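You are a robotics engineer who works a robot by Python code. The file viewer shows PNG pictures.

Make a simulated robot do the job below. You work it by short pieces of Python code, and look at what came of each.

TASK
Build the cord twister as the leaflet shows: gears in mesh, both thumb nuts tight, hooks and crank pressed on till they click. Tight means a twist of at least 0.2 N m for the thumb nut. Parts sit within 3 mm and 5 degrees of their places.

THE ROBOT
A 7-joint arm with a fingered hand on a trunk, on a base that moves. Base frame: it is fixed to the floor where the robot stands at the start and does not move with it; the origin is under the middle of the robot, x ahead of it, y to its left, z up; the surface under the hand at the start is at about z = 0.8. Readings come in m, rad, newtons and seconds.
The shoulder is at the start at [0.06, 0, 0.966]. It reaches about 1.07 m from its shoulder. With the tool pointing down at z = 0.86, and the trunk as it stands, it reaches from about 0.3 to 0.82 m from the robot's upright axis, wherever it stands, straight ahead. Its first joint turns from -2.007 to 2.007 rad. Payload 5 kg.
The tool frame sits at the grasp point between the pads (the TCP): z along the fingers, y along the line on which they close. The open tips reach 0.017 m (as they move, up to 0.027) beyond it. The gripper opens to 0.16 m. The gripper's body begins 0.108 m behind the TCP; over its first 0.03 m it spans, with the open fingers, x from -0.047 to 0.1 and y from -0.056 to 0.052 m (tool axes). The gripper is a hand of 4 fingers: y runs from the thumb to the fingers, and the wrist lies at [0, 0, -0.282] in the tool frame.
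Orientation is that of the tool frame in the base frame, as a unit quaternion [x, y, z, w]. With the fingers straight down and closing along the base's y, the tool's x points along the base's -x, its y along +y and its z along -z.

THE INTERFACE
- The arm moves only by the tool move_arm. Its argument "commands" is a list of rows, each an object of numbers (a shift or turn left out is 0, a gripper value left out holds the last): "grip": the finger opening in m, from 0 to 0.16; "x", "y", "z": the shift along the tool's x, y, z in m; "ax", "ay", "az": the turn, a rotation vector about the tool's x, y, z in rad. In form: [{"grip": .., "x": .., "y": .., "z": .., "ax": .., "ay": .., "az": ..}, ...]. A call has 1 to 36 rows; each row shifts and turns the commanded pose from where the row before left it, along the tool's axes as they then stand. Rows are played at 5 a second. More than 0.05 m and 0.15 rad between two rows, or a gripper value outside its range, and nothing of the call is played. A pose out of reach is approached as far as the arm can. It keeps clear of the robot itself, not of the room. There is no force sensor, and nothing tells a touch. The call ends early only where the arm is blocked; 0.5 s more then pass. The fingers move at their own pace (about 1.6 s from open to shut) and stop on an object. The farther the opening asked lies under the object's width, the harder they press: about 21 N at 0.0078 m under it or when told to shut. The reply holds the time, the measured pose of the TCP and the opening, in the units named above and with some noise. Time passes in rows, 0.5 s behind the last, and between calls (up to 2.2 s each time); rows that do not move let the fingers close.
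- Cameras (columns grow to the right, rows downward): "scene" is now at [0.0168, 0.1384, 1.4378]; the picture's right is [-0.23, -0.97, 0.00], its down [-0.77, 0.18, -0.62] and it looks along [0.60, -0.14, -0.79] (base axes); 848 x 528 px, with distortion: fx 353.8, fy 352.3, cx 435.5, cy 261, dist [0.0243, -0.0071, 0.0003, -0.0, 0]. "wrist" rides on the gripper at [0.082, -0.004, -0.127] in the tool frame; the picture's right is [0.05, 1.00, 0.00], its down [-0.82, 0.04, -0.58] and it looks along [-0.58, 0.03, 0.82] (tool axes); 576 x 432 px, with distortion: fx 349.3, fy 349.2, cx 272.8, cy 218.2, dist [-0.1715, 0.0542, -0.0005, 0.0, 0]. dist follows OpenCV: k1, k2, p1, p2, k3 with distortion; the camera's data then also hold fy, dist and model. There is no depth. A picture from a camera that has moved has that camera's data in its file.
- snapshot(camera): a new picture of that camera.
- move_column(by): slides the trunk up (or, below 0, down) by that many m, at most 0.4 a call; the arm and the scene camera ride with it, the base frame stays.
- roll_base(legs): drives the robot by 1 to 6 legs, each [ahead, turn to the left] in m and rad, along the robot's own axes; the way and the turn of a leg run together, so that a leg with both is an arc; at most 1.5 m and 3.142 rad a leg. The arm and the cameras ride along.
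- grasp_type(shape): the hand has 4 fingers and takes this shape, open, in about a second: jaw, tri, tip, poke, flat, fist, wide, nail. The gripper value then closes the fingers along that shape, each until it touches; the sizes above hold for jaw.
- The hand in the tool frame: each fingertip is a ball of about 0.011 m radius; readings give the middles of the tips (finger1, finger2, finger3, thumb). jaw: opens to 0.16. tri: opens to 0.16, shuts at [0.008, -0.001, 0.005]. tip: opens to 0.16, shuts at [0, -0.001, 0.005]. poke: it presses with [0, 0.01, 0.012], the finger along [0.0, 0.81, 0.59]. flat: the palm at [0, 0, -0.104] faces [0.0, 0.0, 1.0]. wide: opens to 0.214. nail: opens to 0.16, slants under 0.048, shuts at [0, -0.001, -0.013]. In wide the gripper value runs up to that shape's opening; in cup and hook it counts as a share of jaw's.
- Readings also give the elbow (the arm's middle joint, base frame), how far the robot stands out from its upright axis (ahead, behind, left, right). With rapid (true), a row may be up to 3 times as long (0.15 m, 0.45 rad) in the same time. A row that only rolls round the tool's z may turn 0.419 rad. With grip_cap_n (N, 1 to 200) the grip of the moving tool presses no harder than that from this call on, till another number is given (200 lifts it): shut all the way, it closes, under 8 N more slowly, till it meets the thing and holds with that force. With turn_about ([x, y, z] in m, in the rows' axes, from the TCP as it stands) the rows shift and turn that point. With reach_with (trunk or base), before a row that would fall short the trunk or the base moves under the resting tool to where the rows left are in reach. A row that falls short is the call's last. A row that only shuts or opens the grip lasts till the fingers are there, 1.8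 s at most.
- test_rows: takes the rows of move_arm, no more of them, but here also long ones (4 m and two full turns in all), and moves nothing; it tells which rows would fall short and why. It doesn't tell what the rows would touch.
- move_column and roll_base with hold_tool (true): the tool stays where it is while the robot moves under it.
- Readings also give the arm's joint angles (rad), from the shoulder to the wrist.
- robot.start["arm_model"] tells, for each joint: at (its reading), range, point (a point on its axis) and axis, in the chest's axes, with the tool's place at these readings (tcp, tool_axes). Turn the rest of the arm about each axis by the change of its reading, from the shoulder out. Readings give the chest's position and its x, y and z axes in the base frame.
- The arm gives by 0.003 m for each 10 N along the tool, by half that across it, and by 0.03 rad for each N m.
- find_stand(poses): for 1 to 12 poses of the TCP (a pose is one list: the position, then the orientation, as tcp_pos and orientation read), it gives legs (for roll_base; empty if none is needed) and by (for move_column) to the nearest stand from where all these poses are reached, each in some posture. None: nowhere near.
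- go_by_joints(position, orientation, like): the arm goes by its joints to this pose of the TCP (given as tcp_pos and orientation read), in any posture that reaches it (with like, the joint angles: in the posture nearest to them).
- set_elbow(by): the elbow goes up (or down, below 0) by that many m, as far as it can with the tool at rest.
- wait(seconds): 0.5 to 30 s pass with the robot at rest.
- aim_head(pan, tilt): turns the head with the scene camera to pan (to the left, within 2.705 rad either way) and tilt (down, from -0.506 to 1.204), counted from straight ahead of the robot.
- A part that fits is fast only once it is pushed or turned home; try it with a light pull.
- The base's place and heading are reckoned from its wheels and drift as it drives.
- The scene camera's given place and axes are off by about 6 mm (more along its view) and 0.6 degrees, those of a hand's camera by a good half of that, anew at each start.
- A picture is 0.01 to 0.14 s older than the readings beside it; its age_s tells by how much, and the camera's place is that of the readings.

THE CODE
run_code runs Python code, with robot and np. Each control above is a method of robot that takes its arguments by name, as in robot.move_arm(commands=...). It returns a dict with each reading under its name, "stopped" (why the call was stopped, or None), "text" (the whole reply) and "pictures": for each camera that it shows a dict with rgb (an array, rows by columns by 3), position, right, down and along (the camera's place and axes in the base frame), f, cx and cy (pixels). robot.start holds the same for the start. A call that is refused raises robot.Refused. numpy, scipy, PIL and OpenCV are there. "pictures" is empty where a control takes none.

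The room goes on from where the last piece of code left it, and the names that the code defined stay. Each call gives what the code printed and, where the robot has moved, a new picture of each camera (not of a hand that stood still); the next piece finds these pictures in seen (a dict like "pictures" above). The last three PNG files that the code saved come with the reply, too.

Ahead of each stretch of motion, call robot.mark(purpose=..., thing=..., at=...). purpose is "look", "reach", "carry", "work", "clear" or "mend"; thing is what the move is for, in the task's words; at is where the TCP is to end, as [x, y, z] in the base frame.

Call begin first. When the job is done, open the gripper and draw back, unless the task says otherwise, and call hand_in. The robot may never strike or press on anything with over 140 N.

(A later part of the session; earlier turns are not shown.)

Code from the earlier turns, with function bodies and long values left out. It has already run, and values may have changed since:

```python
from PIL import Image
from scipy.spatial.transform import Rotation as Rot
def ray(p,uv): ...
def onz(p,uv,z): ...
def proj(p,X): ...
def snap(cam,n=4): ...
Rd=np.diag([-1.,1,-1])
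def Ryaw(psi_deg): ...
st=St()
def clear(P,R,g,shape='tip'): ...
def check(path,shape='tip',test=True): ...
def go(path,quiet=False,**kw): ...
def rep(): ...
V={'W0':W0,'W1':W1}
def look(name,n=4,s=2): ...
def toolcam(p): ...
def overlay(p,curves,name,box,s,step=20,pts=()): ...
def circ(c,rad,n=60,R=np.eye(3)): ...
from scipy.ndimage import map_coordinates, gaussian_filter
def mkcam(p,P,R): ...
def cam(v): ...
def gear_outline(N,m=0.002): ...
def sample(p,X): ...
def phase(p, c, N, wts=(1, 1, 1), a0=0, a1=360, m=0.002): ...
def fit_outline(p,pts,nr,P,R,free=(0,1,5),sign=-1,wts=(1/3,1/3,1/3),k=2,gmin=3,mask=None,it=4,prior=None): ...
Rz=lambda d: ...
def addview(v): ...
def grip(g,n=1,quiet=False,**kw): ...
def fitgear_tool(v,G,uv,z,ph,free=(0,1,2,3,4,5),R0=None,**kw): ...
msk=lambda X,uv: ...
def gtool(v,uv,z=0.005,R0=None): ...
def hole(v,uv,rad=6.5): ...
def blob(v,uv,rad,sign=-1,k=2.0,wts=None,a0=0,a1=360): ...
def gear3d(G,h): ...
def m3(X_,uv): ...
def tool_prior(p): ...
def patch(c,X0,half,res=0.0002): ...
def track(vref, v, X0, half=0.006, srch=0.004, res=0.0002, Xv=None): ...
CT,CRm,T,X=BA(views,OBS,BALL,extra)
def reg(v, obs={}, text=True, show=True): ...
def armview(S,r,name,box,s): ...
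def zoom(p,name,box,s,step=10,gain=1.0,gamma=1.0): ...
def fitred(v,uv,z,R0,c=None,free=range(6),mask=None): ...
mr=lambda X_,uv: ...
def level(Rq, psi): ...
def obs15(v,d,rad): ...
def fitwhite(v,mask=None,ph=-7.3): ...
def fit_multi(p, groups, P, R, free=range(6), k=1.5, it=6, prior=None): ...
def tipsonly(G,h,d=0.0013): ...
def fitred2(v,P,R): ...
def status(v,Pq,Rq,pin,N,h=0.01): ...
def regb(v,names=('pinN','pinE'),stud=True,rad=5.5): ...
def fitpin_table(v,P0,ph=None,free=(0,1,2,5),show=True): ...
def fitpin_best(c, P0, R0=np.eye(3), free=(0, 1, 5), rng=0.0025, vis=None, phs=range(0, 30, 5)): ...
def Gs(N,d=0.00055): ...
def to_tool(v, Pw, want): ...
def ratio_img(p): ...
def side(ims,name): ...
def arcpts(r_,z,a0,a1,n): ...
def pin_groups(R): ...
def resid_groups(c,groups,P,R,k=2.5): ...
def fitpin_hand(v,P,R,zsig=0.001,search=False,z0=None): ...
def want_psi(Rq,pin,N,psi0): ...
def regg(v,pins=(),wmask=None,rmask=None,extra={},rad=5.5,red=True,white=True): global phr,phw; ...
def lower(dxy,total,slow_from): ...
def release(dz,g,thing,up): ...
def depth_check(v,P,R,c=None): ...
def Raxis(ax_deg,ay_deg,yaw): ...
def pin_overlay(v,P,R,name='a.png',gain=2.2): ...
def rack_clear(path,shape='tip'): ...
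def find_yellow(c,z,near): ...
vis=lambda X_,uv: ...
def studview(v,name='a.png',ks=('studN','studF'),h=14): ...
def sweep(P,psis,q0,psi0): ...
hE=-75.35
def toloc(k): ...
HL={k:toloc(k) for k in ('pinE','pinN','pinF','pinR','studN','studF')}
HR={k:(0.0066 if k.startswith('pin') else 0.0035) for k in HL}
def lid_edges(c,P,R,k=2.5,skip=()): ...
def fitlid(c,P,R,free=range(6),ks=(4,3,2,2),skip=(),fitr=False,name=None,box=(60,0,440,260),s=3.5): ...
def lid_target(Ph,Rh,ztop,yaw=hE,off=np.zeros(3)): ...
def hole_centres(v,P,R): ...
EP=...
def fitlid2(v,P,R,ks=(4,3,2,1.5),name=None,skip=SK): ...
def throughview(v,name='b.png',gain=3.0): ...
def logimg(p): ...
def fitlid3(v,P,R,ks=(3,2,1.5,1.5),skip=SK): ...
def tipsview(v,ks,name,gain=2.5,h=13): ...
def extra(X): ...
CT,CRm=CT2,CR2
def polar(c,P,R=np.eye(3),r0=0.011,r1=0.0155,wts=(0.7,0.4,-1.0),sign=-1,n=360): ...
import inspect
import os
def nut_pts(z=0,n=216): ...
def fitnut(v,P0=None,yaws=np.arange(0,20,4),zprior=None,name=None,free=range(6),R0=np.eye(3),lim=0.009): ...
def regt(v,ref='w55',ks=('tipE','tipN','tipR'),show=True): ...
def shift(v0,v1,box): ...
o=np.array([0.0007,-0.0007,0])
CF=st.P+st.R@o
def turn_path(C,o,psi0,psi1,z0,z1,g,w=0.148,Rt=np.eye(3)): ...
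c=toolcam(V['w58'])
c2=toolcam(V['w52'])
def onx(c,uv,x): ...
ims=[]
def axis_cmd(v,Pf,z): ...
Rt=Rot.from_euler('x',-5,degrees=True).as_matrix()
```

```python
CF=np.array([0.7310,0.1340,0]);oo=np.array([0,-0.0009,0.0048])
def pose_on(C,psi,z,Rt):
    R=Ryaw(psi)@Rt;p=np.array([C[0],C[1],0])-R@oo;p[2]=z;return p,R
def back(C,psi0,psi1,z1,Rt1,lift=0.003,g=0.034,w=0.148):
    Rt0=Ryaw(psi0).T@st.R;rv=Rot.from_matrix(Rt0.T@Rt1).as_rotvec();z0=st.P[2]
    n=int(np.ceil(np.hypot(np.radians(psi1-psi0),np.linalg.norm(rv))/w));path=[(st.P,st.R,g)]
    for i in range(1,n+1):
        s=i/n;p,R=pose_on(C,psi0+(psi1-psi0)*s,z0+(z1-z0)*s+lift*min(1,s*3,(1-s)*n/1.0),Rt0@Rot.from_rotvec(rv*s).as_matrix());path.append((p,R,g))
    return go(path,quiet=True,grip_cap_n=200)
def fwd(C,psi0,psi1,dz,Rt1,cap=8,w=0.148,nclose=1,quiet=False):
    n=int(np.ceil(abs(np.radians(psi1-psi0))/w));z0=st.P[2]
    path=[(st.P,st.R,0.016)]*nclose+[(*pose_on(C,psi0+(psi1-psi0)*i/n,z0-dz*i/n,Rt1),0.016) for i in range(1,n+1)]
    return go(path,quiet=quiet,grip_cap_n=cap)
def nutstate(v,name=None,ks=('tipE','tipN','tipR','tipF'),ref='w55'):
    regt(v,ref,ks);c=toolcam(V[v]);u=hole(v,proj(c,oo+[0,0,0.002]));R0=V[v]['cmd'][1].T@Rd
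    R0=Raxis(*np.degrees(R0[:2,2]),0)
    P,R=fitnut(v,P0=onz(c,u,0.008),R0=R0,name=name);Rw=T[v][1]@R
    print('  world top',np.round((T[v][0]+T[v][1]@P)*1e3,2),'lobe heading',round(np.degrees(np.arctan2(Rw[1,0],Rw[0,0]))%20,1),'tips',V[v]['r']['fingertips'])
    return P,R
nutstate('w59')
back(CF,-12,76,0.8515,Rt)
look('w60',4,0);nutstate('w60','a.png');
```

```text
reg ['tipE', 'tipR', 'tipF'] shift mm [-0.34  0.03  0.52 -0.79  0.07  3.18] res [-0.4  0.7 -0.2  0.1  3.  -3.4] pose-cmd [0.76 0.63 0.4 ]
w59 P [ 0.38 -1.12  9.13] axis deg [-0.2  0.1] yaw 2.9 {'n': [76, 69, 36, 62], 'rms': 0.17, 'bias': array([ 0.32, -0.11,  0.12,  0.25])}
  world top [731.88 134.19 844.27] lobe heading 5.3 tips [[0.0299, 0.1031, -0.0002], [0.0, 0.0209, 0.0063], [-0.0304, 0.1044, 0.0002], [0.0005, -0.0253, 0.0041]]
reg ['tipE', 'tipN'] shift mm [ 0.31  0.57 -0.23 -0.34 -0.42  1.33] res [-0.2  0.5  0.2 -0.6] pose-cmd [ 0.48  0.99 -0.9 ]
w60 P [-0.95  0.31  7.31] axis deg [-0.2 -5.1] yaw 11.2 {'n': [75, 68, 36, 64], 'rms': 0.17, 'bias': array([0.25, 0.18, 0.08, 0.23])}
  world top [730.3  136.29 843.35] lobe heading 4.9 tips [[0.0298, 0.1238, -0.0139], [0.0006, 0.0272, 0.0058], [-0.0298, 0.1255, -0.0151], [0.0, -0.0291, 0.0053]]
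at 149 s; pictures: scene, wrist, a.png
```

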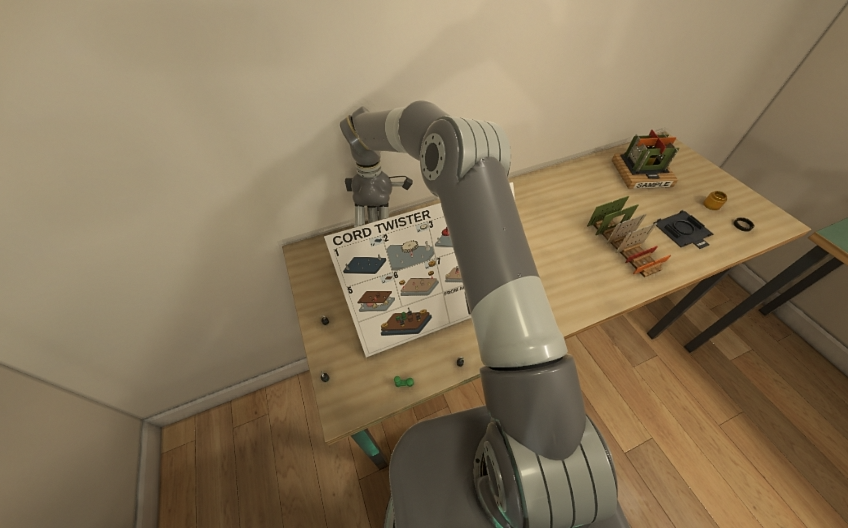

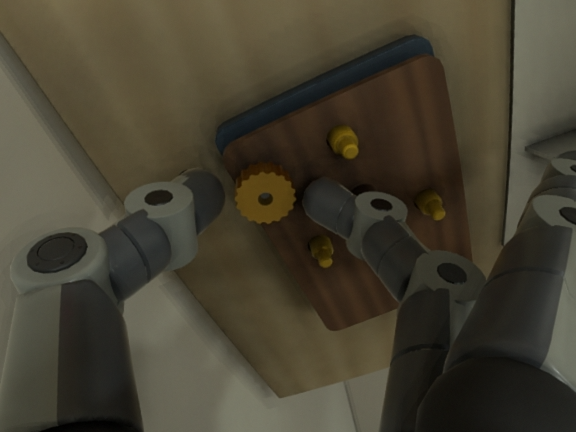

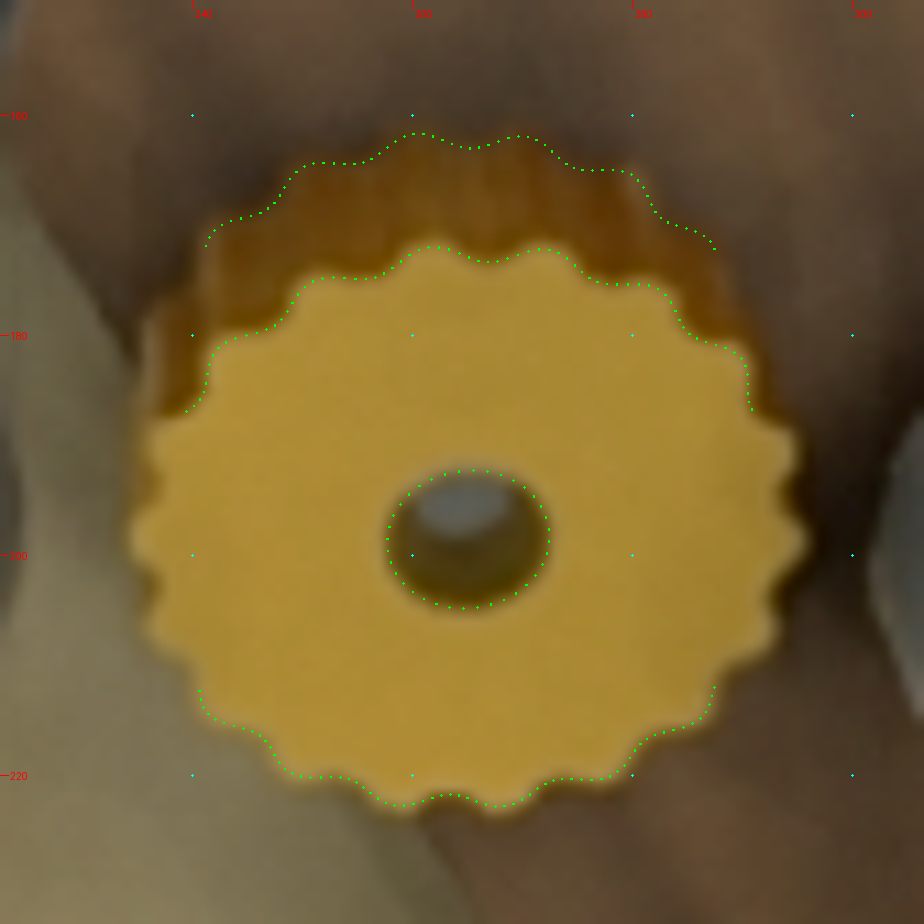

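```python
CF0=CF.copy()
def pose_on(C,psi,z,Rt):
    C=C(psi) if callable(C) else C
    R=Ryaw(psi)@Rt;p=np.array([C[0],C[1],0])-R@oo;p[2]=z;return p,R
CF=lambda psi:CF0+np.array([-0.0008,0.0004,0])*(psi+12)/88
def fwd(C,psi0,psi1,dz,Rt1,cap=8,w=0.148,nclose=1,quiet=False):
    n=int(np.ceil(abs(np.radians(psi1-psi0))/w));z0=st.P[2]
    path=[(st.P,st.R,0.016)]*nclose+[(*pose_on(C,psi0+(psi1-psi0)*i/n,z0-dz*i/n,Rt1),0.016) for i in range(1,n+1)]
    return go(path,quiet=quiet,grip_cap_n=cap)
fwd(CF,76,-13,0.0006,Rt)
look('w61',4,0);nutstate('w61','a.png',ks=('tipE','tipR'));
```

```text
t 152.4 cmd [0.7311 0.1345 0.8509] err mm [ 0.5 -0.4  0.3] rot err [ 0.0014 -0.     -0.0059] open 0.0226 q [-0.056, 0.915, 0.18, 1.267, -0.37, 1.093, -1.426] chest [-0.0001, -0.0003, 1.1159]
reg ['tipE', 'tipR'] shift mm [-0.7   0.25  0.46 -0.47 -0.01  3.65] res [ 0.1  0.5 -0.1 -0.5] pose-cmd [ 0.06 -0.22  0.86]
w61 P [-0.8  -0.68  7.62] axis deg [-0.6 -4.9] yaw 6.3 {'n': [76, 69, 36, 63], 'rms': 0.18, 'bias': array([ 0.24, -0.18,  0.08,  0.33])}
  world top [731.96 134.06 844.11] lobe heading 0.5 tips [[0.0297, 0.1082, -0.0005], [0.0, 0.0209, 0.006], [-0.0298, 0.0949, 0.0049], [0.0001, -0.0249, 0.0037]]
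at 152 s; pictures: scene, wrist, a.png
```

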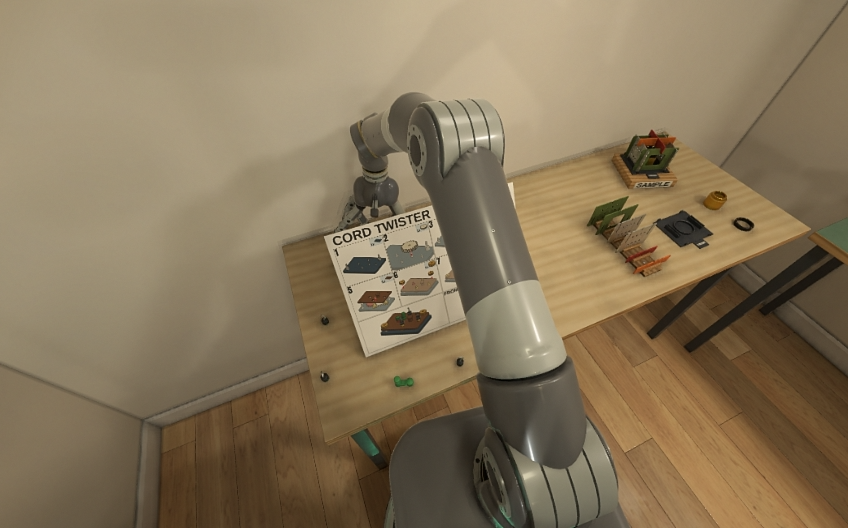

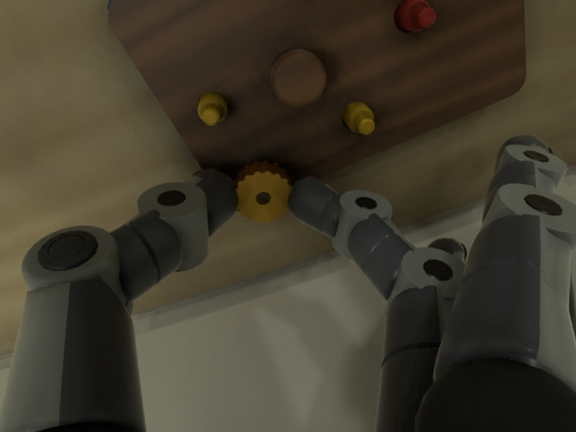

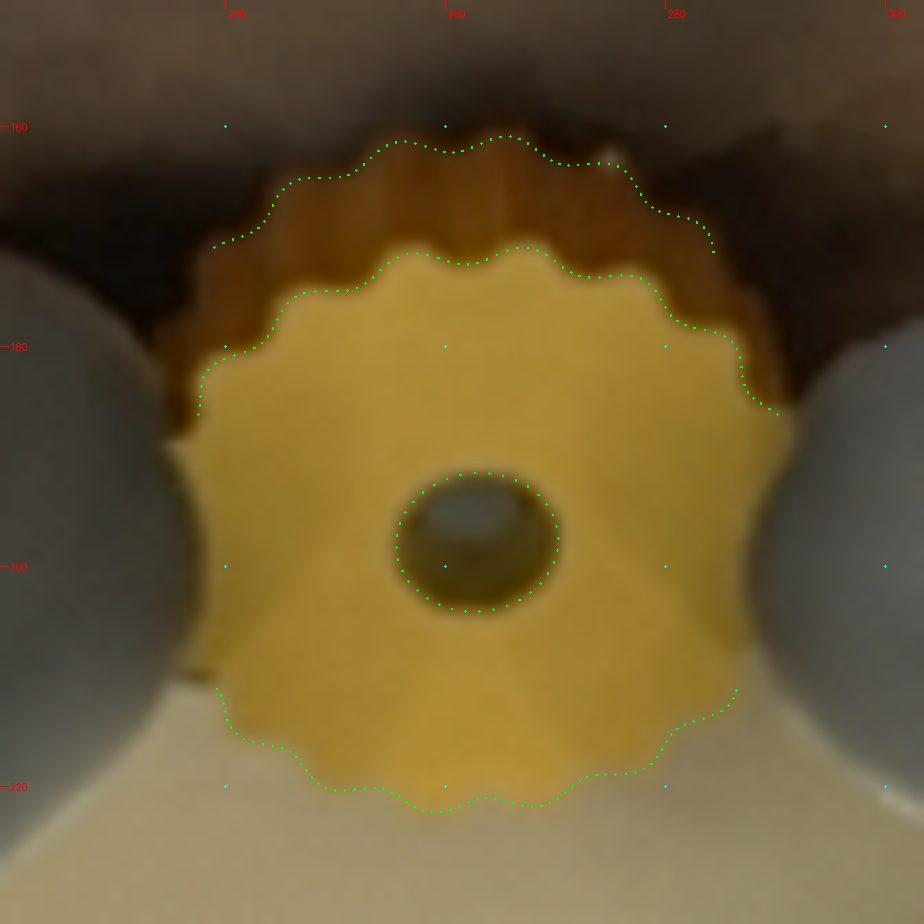

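```python
def bore(v,show=False):
    c=toolcam(V[v]);u=hole(v,proj(c,oo+[0,0,0.002]));a=V[v]['rgb'].astype(float)
    yy,xx=np.mgrid[-9:9.01:0.1,-9:9.01:0.1];im=np.stack([map_coordinates(a[...,k],[u[1]+yy,u[0]+xx],order=3) for k in range(3)],-1)
    b=im[...,2]-0.25*im[...,0];col=gaussian_filter(b[:,75:105].mean(1),3);g=np.gradient(col);i=60+g[60:140].argmin()
    if show: return Image.fromarray((np.clip(im/110,0,1)*255).astype('u1')).resize((362,362))
    return round(yy[i,0],2)
vs=['w57','w58','w59','w60','w61']
print([(v,bore(v)) for v in vs]);side([bore(v,1) for v in vs],'a.png')
for v in ('w57','w58'): nutstate(v)
zoom(V['w61'],'b.png',(380,0,576,300),4,gamma=0.8)
```

```text
[('w57', np.float64(4.5)), ('w58', np.float64(-1.6)), ('w59', np.float64(-0.3)), ('w60', np.float64(-0.6)), ('w61', np.float64(-0.4))]
reg ['tipE', 'tipN', 'tipR'] shift mm [-0.58  0.48  0.4  -0.75  0.33  1.04] res [-0.3  0.3  0.8  0.  -0.2 -0.6] pose-cmd [ 0.34  0.36 -0.22]
w57 P [-0.05 -0.84  8.56] axis deg [-1.   0.9] yaw 11.9 {'n': [74, 69, 36, 63], 'rms': 0.18, 'bias': array([0.26, 0.1 , 0.06, 0.25])}
  world top [731.77 134.93 848.22] lobe heading 3.1 tips [[0.0296, 0.1096, -0.0032], [-0.0002, 0.0221, 0.0055], [-0.0299, 0.1094, -0.0046], [0.0005, -0.0253, 0.0041]]
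reg ['tipE', 'tipN', 'tipR'] shift mm [ 0.25  0.04  0.88 -0.35  0.17  1.45] res [-0.3  0.4  0.5 -0.3 -0.1 -0.1] pose-cmd [0.45 0.54 0.54]
w58 P [ 0.02 -0.79  8.93] axis deg [-1.3  1.7] yaw 12.5 {'n': [75, 69, 36, 63], 'rms': 0.15, 'bias': array([0.29, 0.16, 0.12, 0.23])}
  world top [731.8  135.08 845.6 ] lobe heading 2.5 tips [[0.0296, 0.1096, -0.0032], [-0.0002, 0.0221, 0.0055], [-0.0299, 0.1094, -0.0046], [0.0005, -0.0253, 0.0041]]
at 152 s; pictures: a.png, b.png
```

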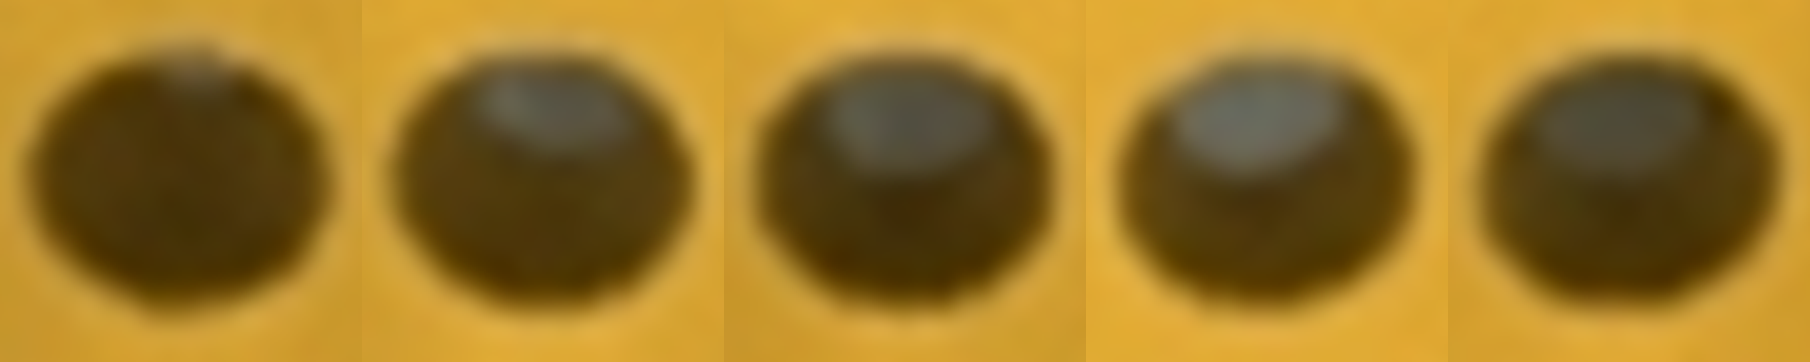

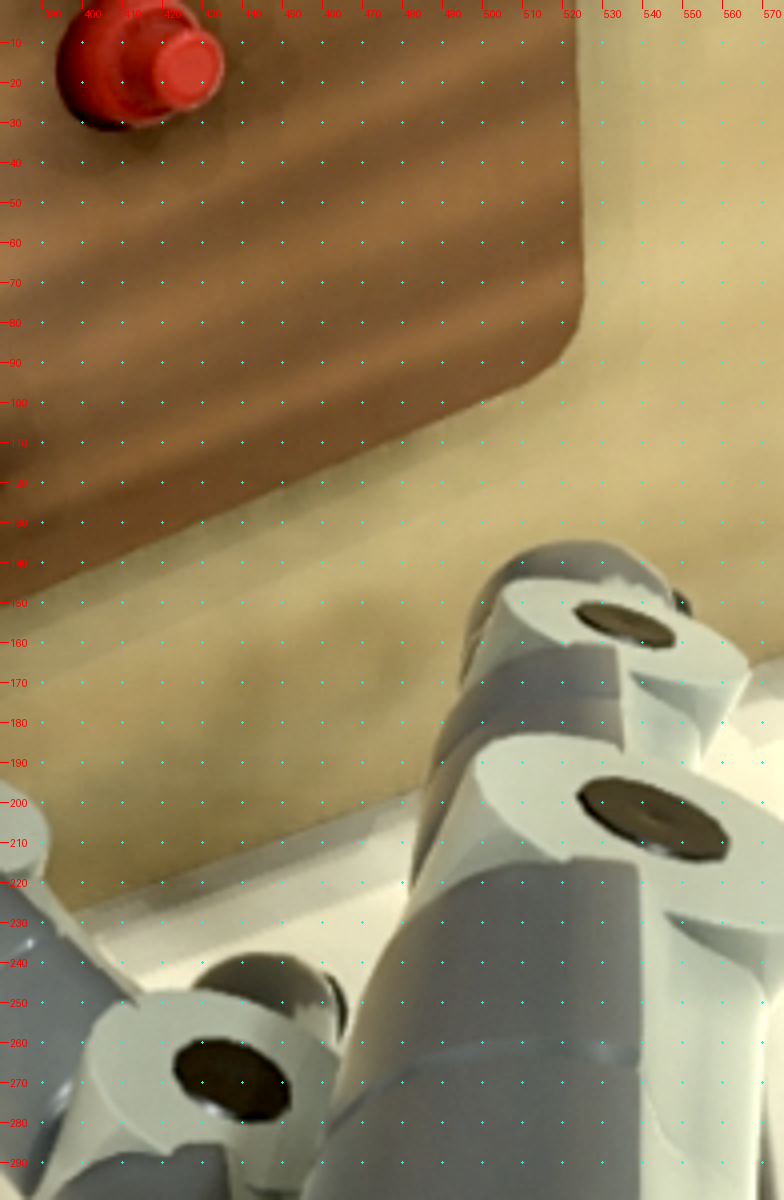

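```python
Rt7=Rot.from_euler('x',-7,degrees=True).as_matrix()
back(CF,-13,74,0.8509,Rt7)
look('w62',4,0);nutstate('w62',ks=('tipE','tipN'));print(bore('w62'))
fwd(CF,74,44,0.0003,Rt7,cap=6)
look('w63',4,0);nutstate('w63','a.png',ks=('tipE','tipN','tipR'));print(bore('w63'))
```

```text
reg ['tipE', 'tipN'] shift mm [-0.21  0.29 -0.19 -0.34 -0.38  1.29] res [-0.1  0.4  0.1 -0.6] pose-cmd [0.64 0.11 0.06]
w62 P [-1.42 -0.4   7.56] axis deg [-0.2 -7.2] yaw 13.6 {'n': [76, 69, 36, 63], 'rms': 0.15, 'bias': array([0.25, 0.21, 0.12, 0.16])}
  world top [730.45 136.11 843.41] lobe heading 0.4 tips [[0.0299, 0.1228, -0.0131], [-0.0001, 0.0273, 0.0056], [-0.0302, 0.1247, -0.0146], [0.0006, -0.0303, 0.0034]]
-0.3
t 158.0 cmd [0.7303 0.1345 0.8506] err mm [ 1.7 -0.8  0. ] rot err [-0.0025 -0.0026 -0.004 ] open 0.0232 q [0.038, 1.016, 0.372, 1.121, -0.609, 1.319, -2.416] chest [0.0002, -0.0002, 1.1159]
reg ['tipE', 'tipN', 'tipR'] shift mm [ 0.12  0.43  0.42 -0.86  0.28  0.82] res [-0.2  0.4  0.8 -0.1 -0.4 -0.4] pose-cmd [0.52 0.18 0.34]
w63 P [-1.31 -0.63  7.46] axis deg [-0.2 -6.9] yaw 11.4 {'n': [75, 68, 36, 64], 'rms': 0.19, 'bias': array([0.26, 0.21, 0.1 , 0.17])}
  world top [731.56 135.74 843.45] lobe heading 12.4 tips [[0.0299, 0.099, 0.0033], [-0.0001, 0.0212, 0.0055], [-0.0299, 0.1044, -0.0001], [0.0006, -0.024, 0.0041]]
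-0.4
at 158 s; pictures: scene, wrist, a.png
```

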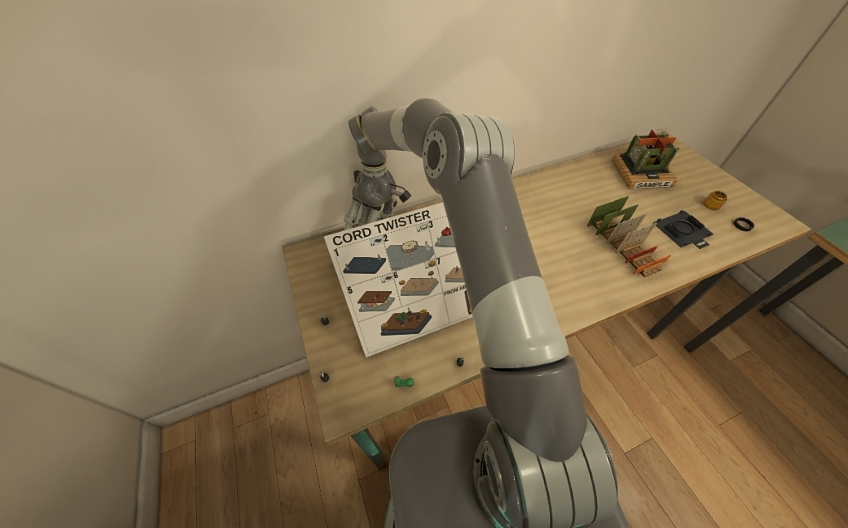

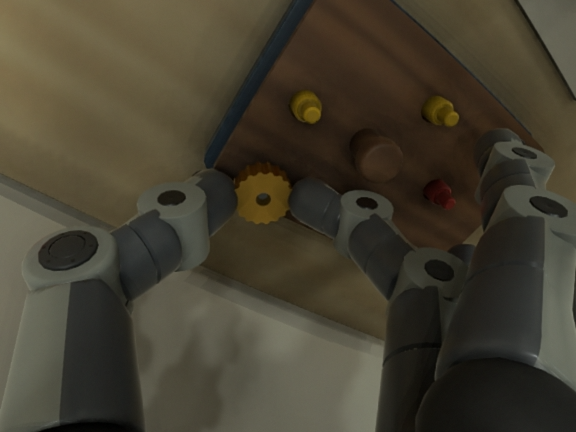

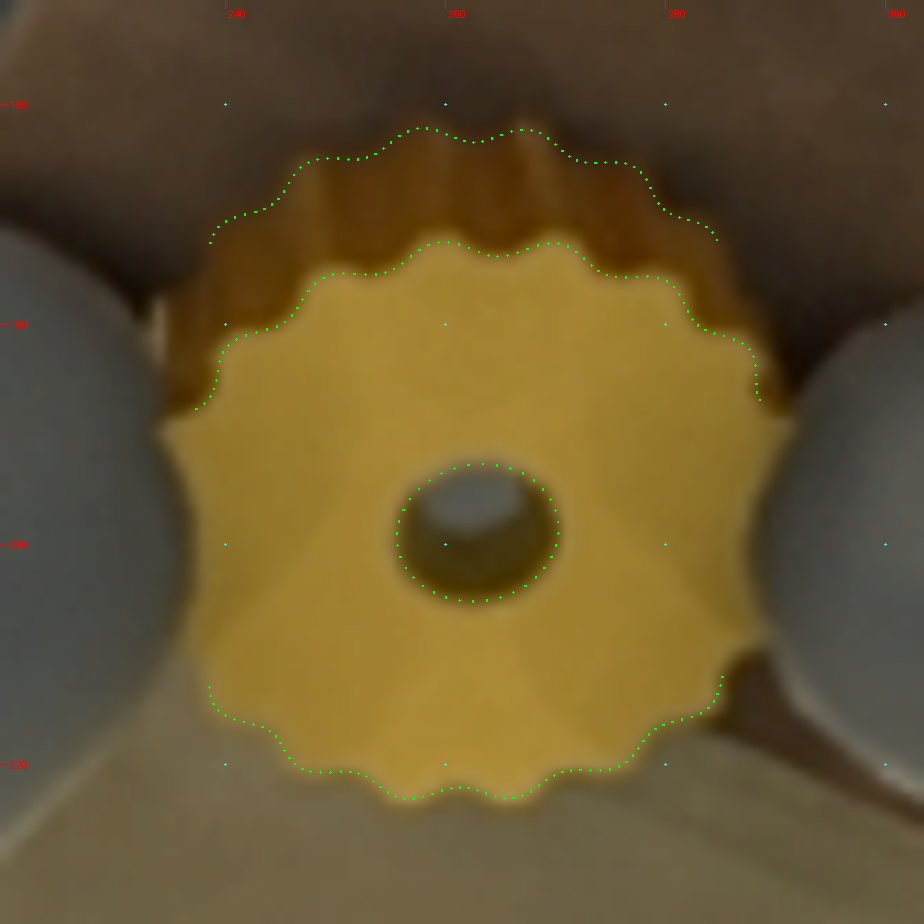

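```python
z0=st.P[2];n=7
go([(*pose_on(CF,44+(-13-44)*i/n,z0-min(1,i/2)*0.0008-0.0004*i/n,Rt7),0.016) for i in range(1,n+1)])
look('w64',4,0);nutstate('w64','a.png',ks=('tipE','tipR'));print(bore('w64'))
```

```text
t 159.8 cmd [0.7311 0.1343 0.8494] err mm [ 2.4 -2.5  0.7] rot err [-0.002  -0.006  -0.0003] open 0.0224 q [-0.024, 0.909, 0.208, 1.288, -0.353, 1.056, -1.438] chest [0.0003, -0.0004, 1.1159]
reg ['tipE'] shift mm [ 0.18 -0.1   0.07 -0.01  0.01  0.03] res [-0.  0.] pose-cmd [ 2.62 -2.29  0.91]
w64 P [1.73 0.37 6.88] axis deg [ 0.5 -6.9] yaw 16.9 {'n': [76, 67, 36, 64], 'rms': 0.18, 'bias': array([0.27, 0.02, 0.1 , 0.23])}
  world top [732.33 133.56 843.51] lobe heading 10.2 tips [[0.0301, 0.0974, 0.0036], [0.0007, 0.0192, 0.0049], [-0.0301, 0.0955, 0.0047], [0.0006, -0.024, 0.0041]]
0.0
at 160 s; pictures: scene, wrist, a.png
```

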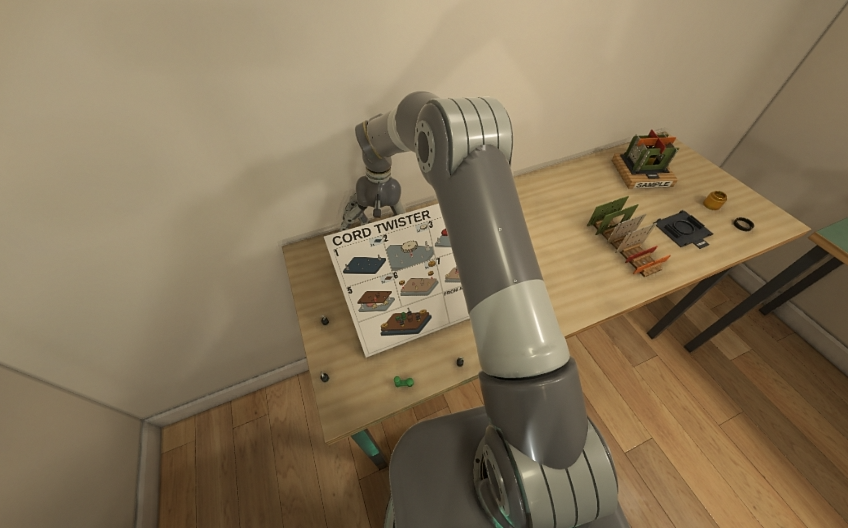

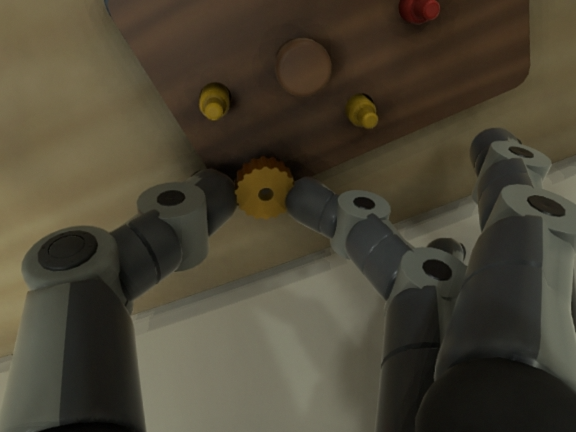

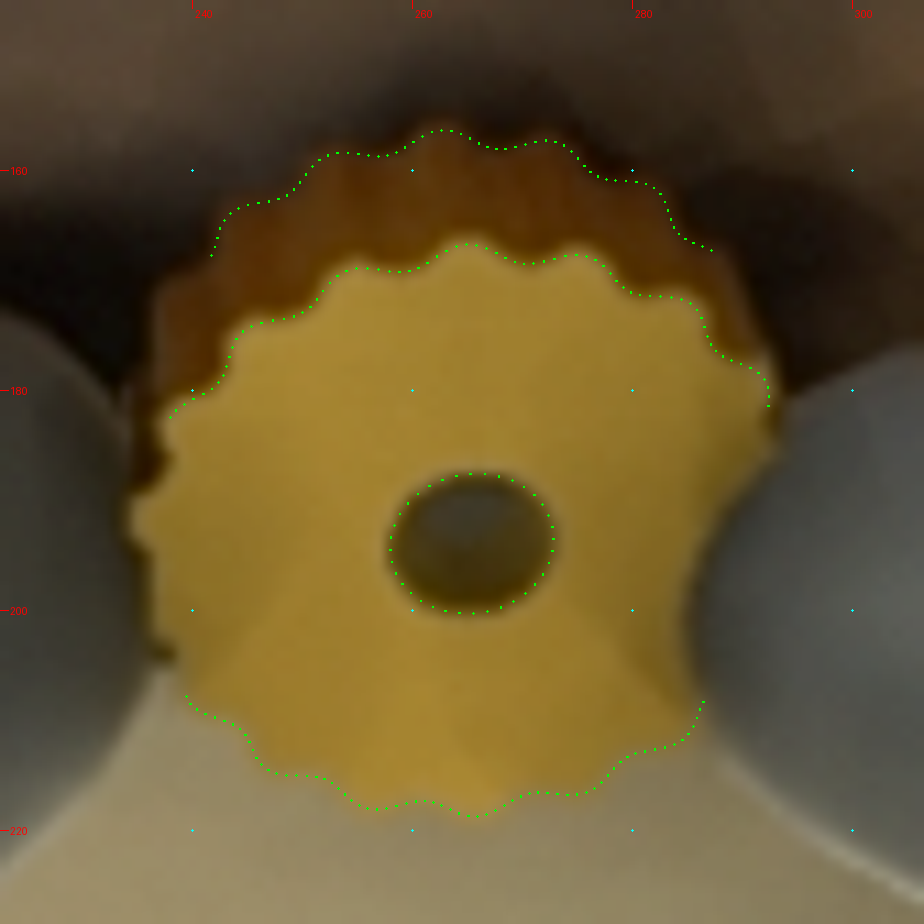

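```python
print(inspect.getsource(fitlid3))
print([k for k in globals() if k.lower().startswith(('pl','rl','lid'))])
for v in ('w62','w64'):
    cc=cam(v);q=dict(cc);q['rgb']=(np.clip(cc['rgb']/255*2.0,0,1)**0.8*255).astype(np.uint8)
    k=X['pinC'];Rl=Rz(hE)
    L=lambda z:EP@Rl.T+[k[0],k[1],z]
    overlay(q,[L(0.828)],'a.png' if v=='w62' else 'b.png',(96,0,576,360),3 if False else 2,40)
```

```text
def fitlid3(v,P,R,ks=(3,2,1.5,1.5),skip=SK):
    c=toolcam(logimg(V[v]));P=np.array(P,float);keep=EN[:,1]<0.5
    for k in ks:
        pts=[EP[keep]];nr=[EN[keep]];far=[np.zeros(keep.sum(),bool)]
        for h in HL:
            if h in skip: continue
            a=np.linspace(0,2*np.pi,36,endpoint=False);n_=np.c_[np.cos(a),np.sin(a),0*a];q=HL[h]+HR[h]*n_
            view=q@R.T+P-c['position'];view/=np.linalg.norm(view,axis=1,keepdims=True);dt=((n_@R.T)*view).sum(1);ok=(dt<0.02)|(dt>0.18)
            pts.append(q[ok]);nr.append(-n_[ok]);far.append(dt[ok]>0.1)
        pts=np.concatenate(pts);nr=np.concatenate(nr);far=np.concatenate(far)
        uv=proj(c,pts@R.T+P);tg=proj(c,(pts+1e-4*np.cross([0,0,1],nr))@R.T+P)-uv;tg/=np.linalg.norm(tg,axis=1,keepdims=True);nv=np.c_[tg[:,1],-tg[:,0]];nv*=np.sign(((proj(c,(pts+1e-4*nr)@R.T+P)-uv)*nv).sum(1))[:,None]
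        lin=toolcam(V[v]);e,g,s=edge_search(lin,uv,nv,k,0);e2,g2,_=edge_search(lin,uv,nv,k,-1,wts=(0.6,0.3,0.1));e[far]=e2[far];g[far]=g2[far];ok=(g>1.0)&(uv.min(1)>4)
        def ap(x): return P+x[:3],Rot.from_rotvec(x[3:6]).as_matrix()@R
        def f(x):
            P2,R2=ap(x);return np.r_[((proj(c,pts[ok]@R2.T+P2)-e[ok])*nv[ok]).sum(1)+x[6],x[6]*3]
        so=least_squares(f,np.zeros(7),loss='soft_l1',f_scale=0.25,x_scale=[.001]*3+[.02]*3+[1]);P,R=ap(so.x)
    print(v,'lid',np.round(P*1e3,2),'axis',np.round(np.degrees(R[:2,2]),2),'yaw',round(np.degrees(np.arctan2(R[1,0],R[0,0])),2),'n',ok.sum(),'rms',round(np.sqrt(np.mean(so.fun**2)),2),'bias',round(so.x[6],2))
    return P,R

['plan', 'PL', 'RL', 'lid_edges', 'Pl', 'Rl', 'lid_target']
at 160 s; pictures: a.png, b.png
```

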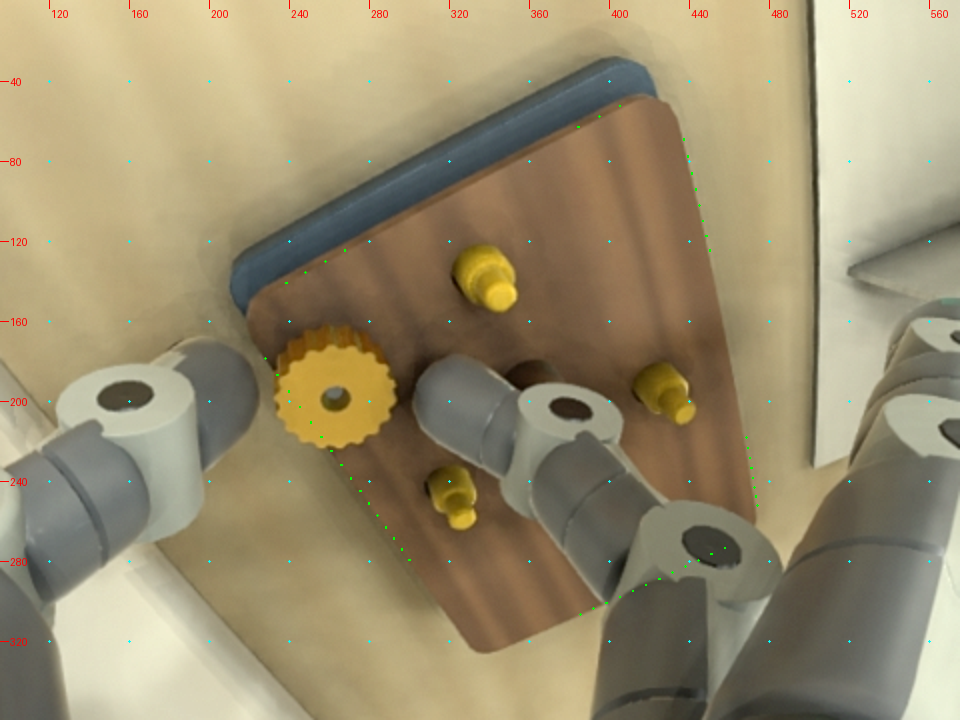

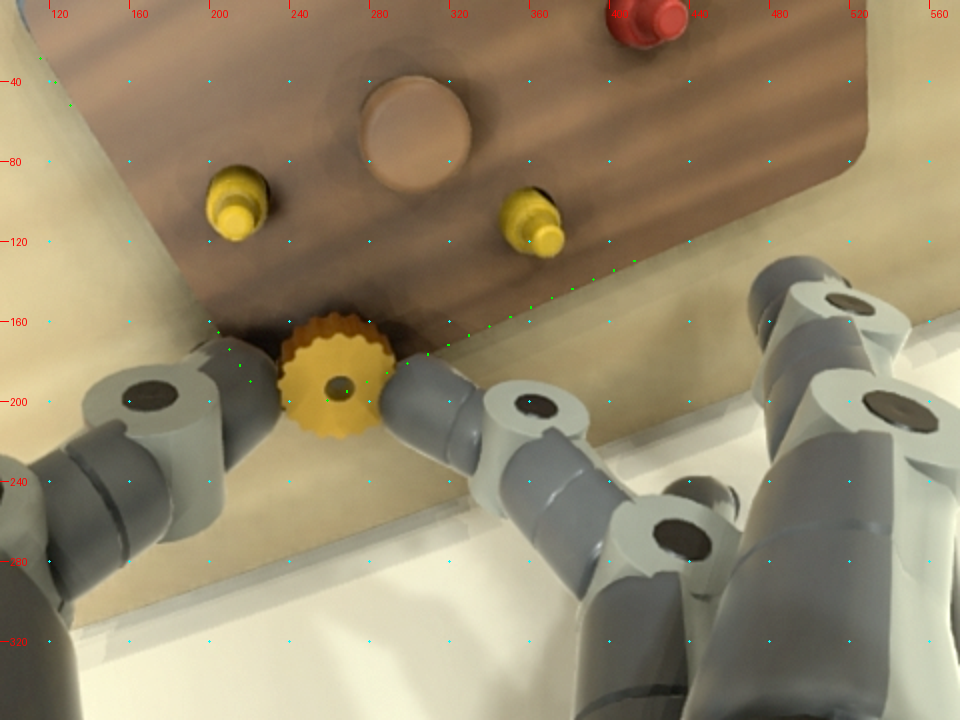

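```python
r=robot.snapshot(camera='wrist');print({k:v for k,v in r.items() if k not in('pictures','text')})
look('w65',4,0);nutstate('w65',ks=('tipE','tipR'));print(bore('w65'))
print(fitnut('w53',P0=np.array([0,-0.001,0.007]))[0])
ims=[]
for v in ('w61','w65'):
    zoom(V[v],'tmp.png',(170,140,350,250),5,gamma=0.6);ims.append(Image.open('tmp.png').copy())
os.remove('tmp.png');side(ims,'a.png')
```

```text
{'stopped': None, 'taken': ''}
reg ['tipE'] shift mm [ 0.18 -0.1   0.07 -0.01  0.01  0.03] res [-0.  0.] pose-cmd [ 2.62 -2.29  0.91]
w65 P [1.67 0.37 6.96] axis deg [ 0.3 -7. ] yaw 16.9 {'n': [76, 68, 36, 62], 'rms': 0.21, 'bias': array([ 0.28, -0.01,  0.09,  0.27])}
  world top [732.39 133.56 843.43] lobe heading 10.1 tips [[0.0301, 0.0974, 0.0036], [0.0007, 0.0192, 0.0049], [-0.0301, 0.0955, 0.0047], [0.0006, -0.024, 0.0041]]
-0.1
w53 P [-0.14 -1.06  6.92] axis deg [-0.4  0.9] yaw 11.8 {'n': [75, 69, 36, 63], 'rms': 0.17, 'bias': array([ 0.28,  0.18, -0.02,  0.19])}
[-0.0001 -0.0011  0.0069]
at 160 s; pictures: a.png
```

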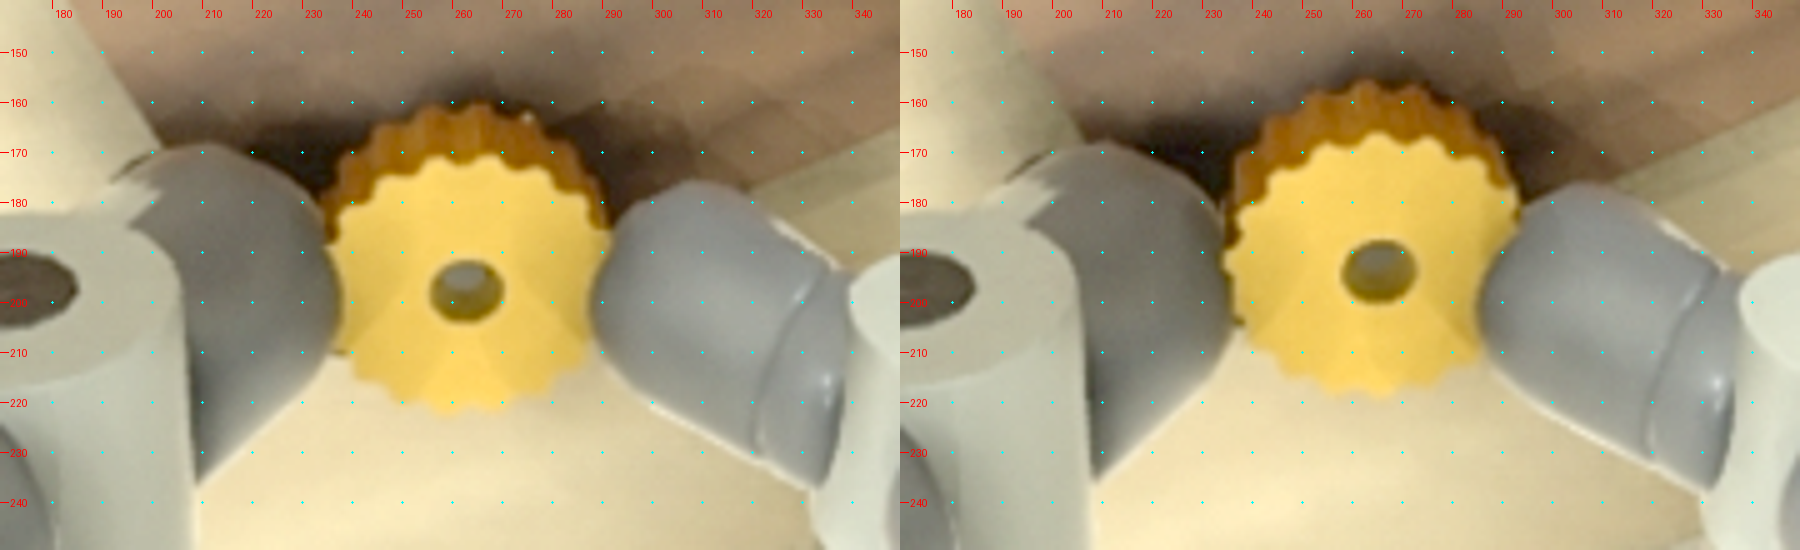

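```python
print([(k,np.round(V[k]['cmd'][0],3).tolist()) for k in V if 'cmd' in V[k]])
S6=snap('scene',12)
zoom(S6,'a.png',(380,250,500,345),10,step=200)
```

```text
[('W0', [0.618, -0.029, 1.082]), ('W1', [0.618, -0.029, 1.232]), ('w2', [0.742, -0.204, 0.91]), ('w3', [0.742, -0.199, 0.838]), ('w4', [0.741, -0.199, 0.817]), ('w5', [0.741, -0.199, 0.835]), ('w6', [0.741, -0.199, 0.835]), ('w7', [0.741, -0.2, 0.808]), ('w8', [0.741, -0.2, 0.804]), ('w9', [0.741, -0.2, 0.812]), ('w10', [0.74, -0.198, 0.86]), ('w11', [0.681, 0.158, 0.895]), ('w12', [0.682, 0.159, 0.83]), ('w13', [0.682, 0.158, 0.82]), ('w14', [0.682, 0.158, 0.82]), ('w15', [0.688, 0.15, 0.875]), ('w16', [0.772, -0.02, 0.868]), ('w17', [0.774, -0.019, 0.826]), ('w18', [0.773, -0.019, 0.824]), ('w19', [0.772, -0.019, 0.844]), ('w20', [0.67, 0.209, 0.864]), ('w21', [0.67, 0.209, 0.845]), ('w22', [0.669, 0.212, 0.885]), ('w23', [0.634, 0.341, 0.856]), ('w24', [0.635, 0.339, 0.827]), ('w25', [0.635, 0.339, 0.857]), ('w26', [0.709, 0.181, 0.858]), ('w27', [0.709, 0.18, 0.842]), ('w28', [0.71, 0.172, 0.885]), ('w29', [0.707, -0.347, 0.856]), ('w30', [0.707, -0.348, 0.826]), ('w31', [0.707, -0.345, 0.856]), ('w32', [0.691, 0.12, 0.858]), ('w33', [0.691, 0.12, 0.842]), ('w34', [0.694, 0.112, 0.885]), ('w35', [0.407, -0.41, 0.865]), ('w36', [0.414, -0.409, 0.835]), ('w37', [0.415, -0.409, 0.828]), ('w38', [0.418, -0.407, 0.858]), ('w39', [0.647, 0.165, 0.858]), ('w40', [0.646, 0.165, 0.841]), ('w41', [0.7, 0.14, 0.905]), ('w42', [0.599, -0.352, 0.885]), ('w43', [0.598, -0.353, 0.824]), ('w44', [0.599, -0.353, 0.823]), ('w45', [0.599, -0.353, 0.843]), ('w46', [0.711, -0.22, 0.925]), ('w47', [0.682, 0.154, 0.887]), ('w48', [0.683, 0.154, 0.871]), ('w49', [0.682, 0.154, 0.859]), ('w50', [0.682, 0.154, 0.847]), ('w51', [0.678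, 0.135, 0.895]), ('w52', [0.667, 0.025, 0.845]), ('w53', [0.667, 0.024, 0.818]), ('w54', [0.667, 0.024, 0.838]), ('w55', [0.731, 0.134, 0.885]), ('w56', [0.731, 0.135, 0.86]), ('w57', [0.731, 0.135, 0.857]), ('w58', [0.731, 0.135, 0.854]), ('w59', [0.732, 0.135, 0.853]), ('w60', [0.731, 0.134, 0.852]), ('w61', [0.731, 0.134, 0.851]), ('w62', [0.73, 0.134, 0.851]), ('w63', [0.73, 0.134, 0.851]), ('w64', [0.731, 0.134, 0.849]), ('w65', [0.731, 0.134, 0.849])]
at 160 s; pictures: a.png
```

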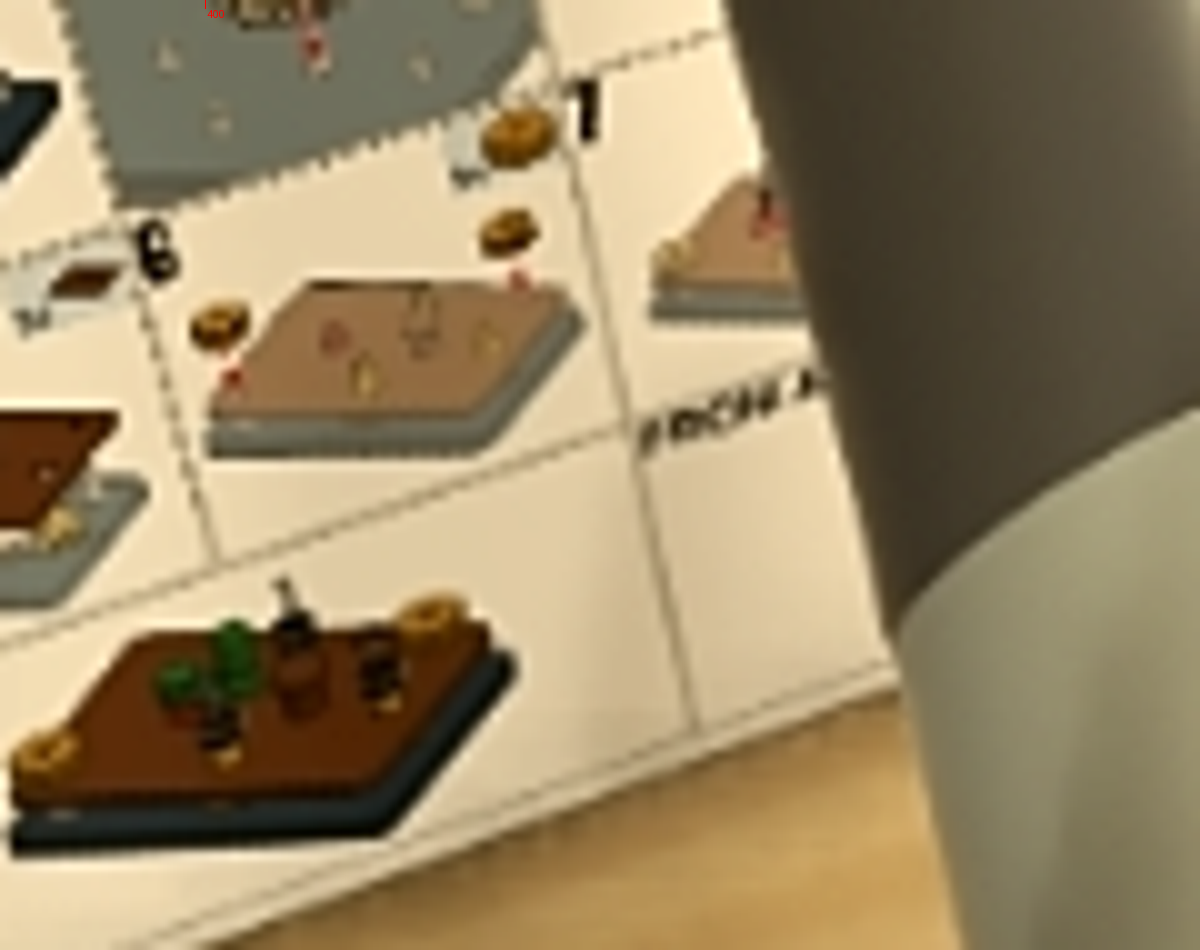

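```python
ims=[]
for v in V:
    if v not in T: continue
    n=int(v[1:])
    if not(11<=n<=52): continue
    c=cam(v)
    for k in ('studF','studN'):
        u=proj(c,X[k]);ub=proj(c,X[k]-[0,0,0.03]);d=X[k]-c['position'];el=np.degrees(np.arcsin(-d[2]/np.linalg.norm(d)))
        if 10<u[0]<566 and 10<u[1]<420 and d@c['along']>0: print(v,k,np.round(u),'len px',round(np.linalg.norm(u-ub)),'dist',round(np.linalg.norm(d),3),'el',round(el))
```

```text
w11 studF [246. 231.] len px 26 dist 0.224 el 52
w11 studN [393.  12.] len px 17 dist 0.186 el 73
w12 studF [236. 310.] len px 42 dist 0.176 el 40
w12 studN [451.  22.] len px 37 dist 0.127 el 63
w13 studF [235. 326.] len px 45 dist 0.17 el 37
w13 studN [467.  26.] len px 43 dist 0.119 el 61
w14 studF [236. 326.] len px 46 dist 0.17 el 37
w14 studN [468.  26.] len px 43 dist 0.119 el 60
w15 studF [249. 240.] len px 29 dist 0.203 el 51
w20 studF [159. 277.] len px 34 dist 0.224 el 40
w20 studN [309.  72.] len px 14 dist 0.149 el 77
w21 studF [149. 299.] len px 39 dist 0.212 el 37
w21 studN [310.  83.] len px 17 dist 0.131 el 76
w22 studF [159. 261.] len px 30 dist 0.238 el 44
w22 studN [296.  68.] len px 12 dist 0.17 el 78
w23 studN [ 42. 191.] len px 39 dist 0.198 el 45
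w26 studF [156. 214.] len px 32 dist 0.174 el 54
w26 studN [429.  11.] len px 31 dist 0.158 el 63
w27 studF [152. 234.] len px 37 dist 0.162 el 51
w27 studN [453.  15.] len px 38 dist 0.145 el 59
w28 studF [193. 185.] len px 25 dist 0.199 el 58
w32 studF [307. 244.] len px 33 dist 0.184 el 50
w33 studF [312. 263.] len px 37 dist 0.172 el 46
w34 studF [317. 209.] len px 26 dist 0.204 el 56
w39 studF [174. 300.] len px 35 dist 0.213 el 42
w39 studN [406. 165.] len px 33 dist 0.177 el 53
w40 studF [171. 326.] len px 39 dist 0.202 el 38
w40 studN [423. 185.] len px 38 dist 0.164 el 50
w41 studF [249. 189.] len px 22 dist 0.218 el 59
w41 studN [462.  31.] len px 24 dist 0.212 el 62
w48 studF [376. 150.] len px 23 dist 0.169 el 66
w48 studN [ 91. 140.] len px 33 dist 0.206 el 49
w49 studF [379. 159.] len px 25 dist 0.157 el 65
w49 studN [ 76. 148.] len px 37 dist 0.196 el 46
w50 studF [384. 172.] len px 29 dist 0.146 el 62
w50 studN [ 62. 159.] len px 41 dist 0.187 el 44
w51 studF [344.  95.] len px 16 dist 0.188 el 72
w51 studN [ 68. 103.] len px 28 dist 0.216 el 56
at 160 s; pictures: none, as the robot has not moved
```

```python
ims=[]
for v,k in (('w14','studF'),('w14','studN'),('w40','studN'),('w27','studF'),('w50','studN')):
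    c=cam(v);u=proj(c,X[k]-[0,0,0.008]).astype(int);box=(u[0]-22,max(u[1]-24,0),u[0]+22,max(u[1]-24,0)+48)
    a=c['rgb'].astype(float);sub=a[box[1]:box[3],box[0]:box[2]];q=dict(c);q['rgb']=(np.clip(a/np.percentile(sub,99.9),0,1)**1.0*255).astype('u1')
    overlay(q,[np.array([X[k]*[1,1,0]+[0,0,z] for z in (0.8424,0.838,0.833,0.828,0.824)])],'tmp.png',box,9,200);ims.append(Image.open('tmp.png').copy())
os.remove('tmp.png');side(ims,'a.png')
```

```text
at 160 s; pictures: a.png
```

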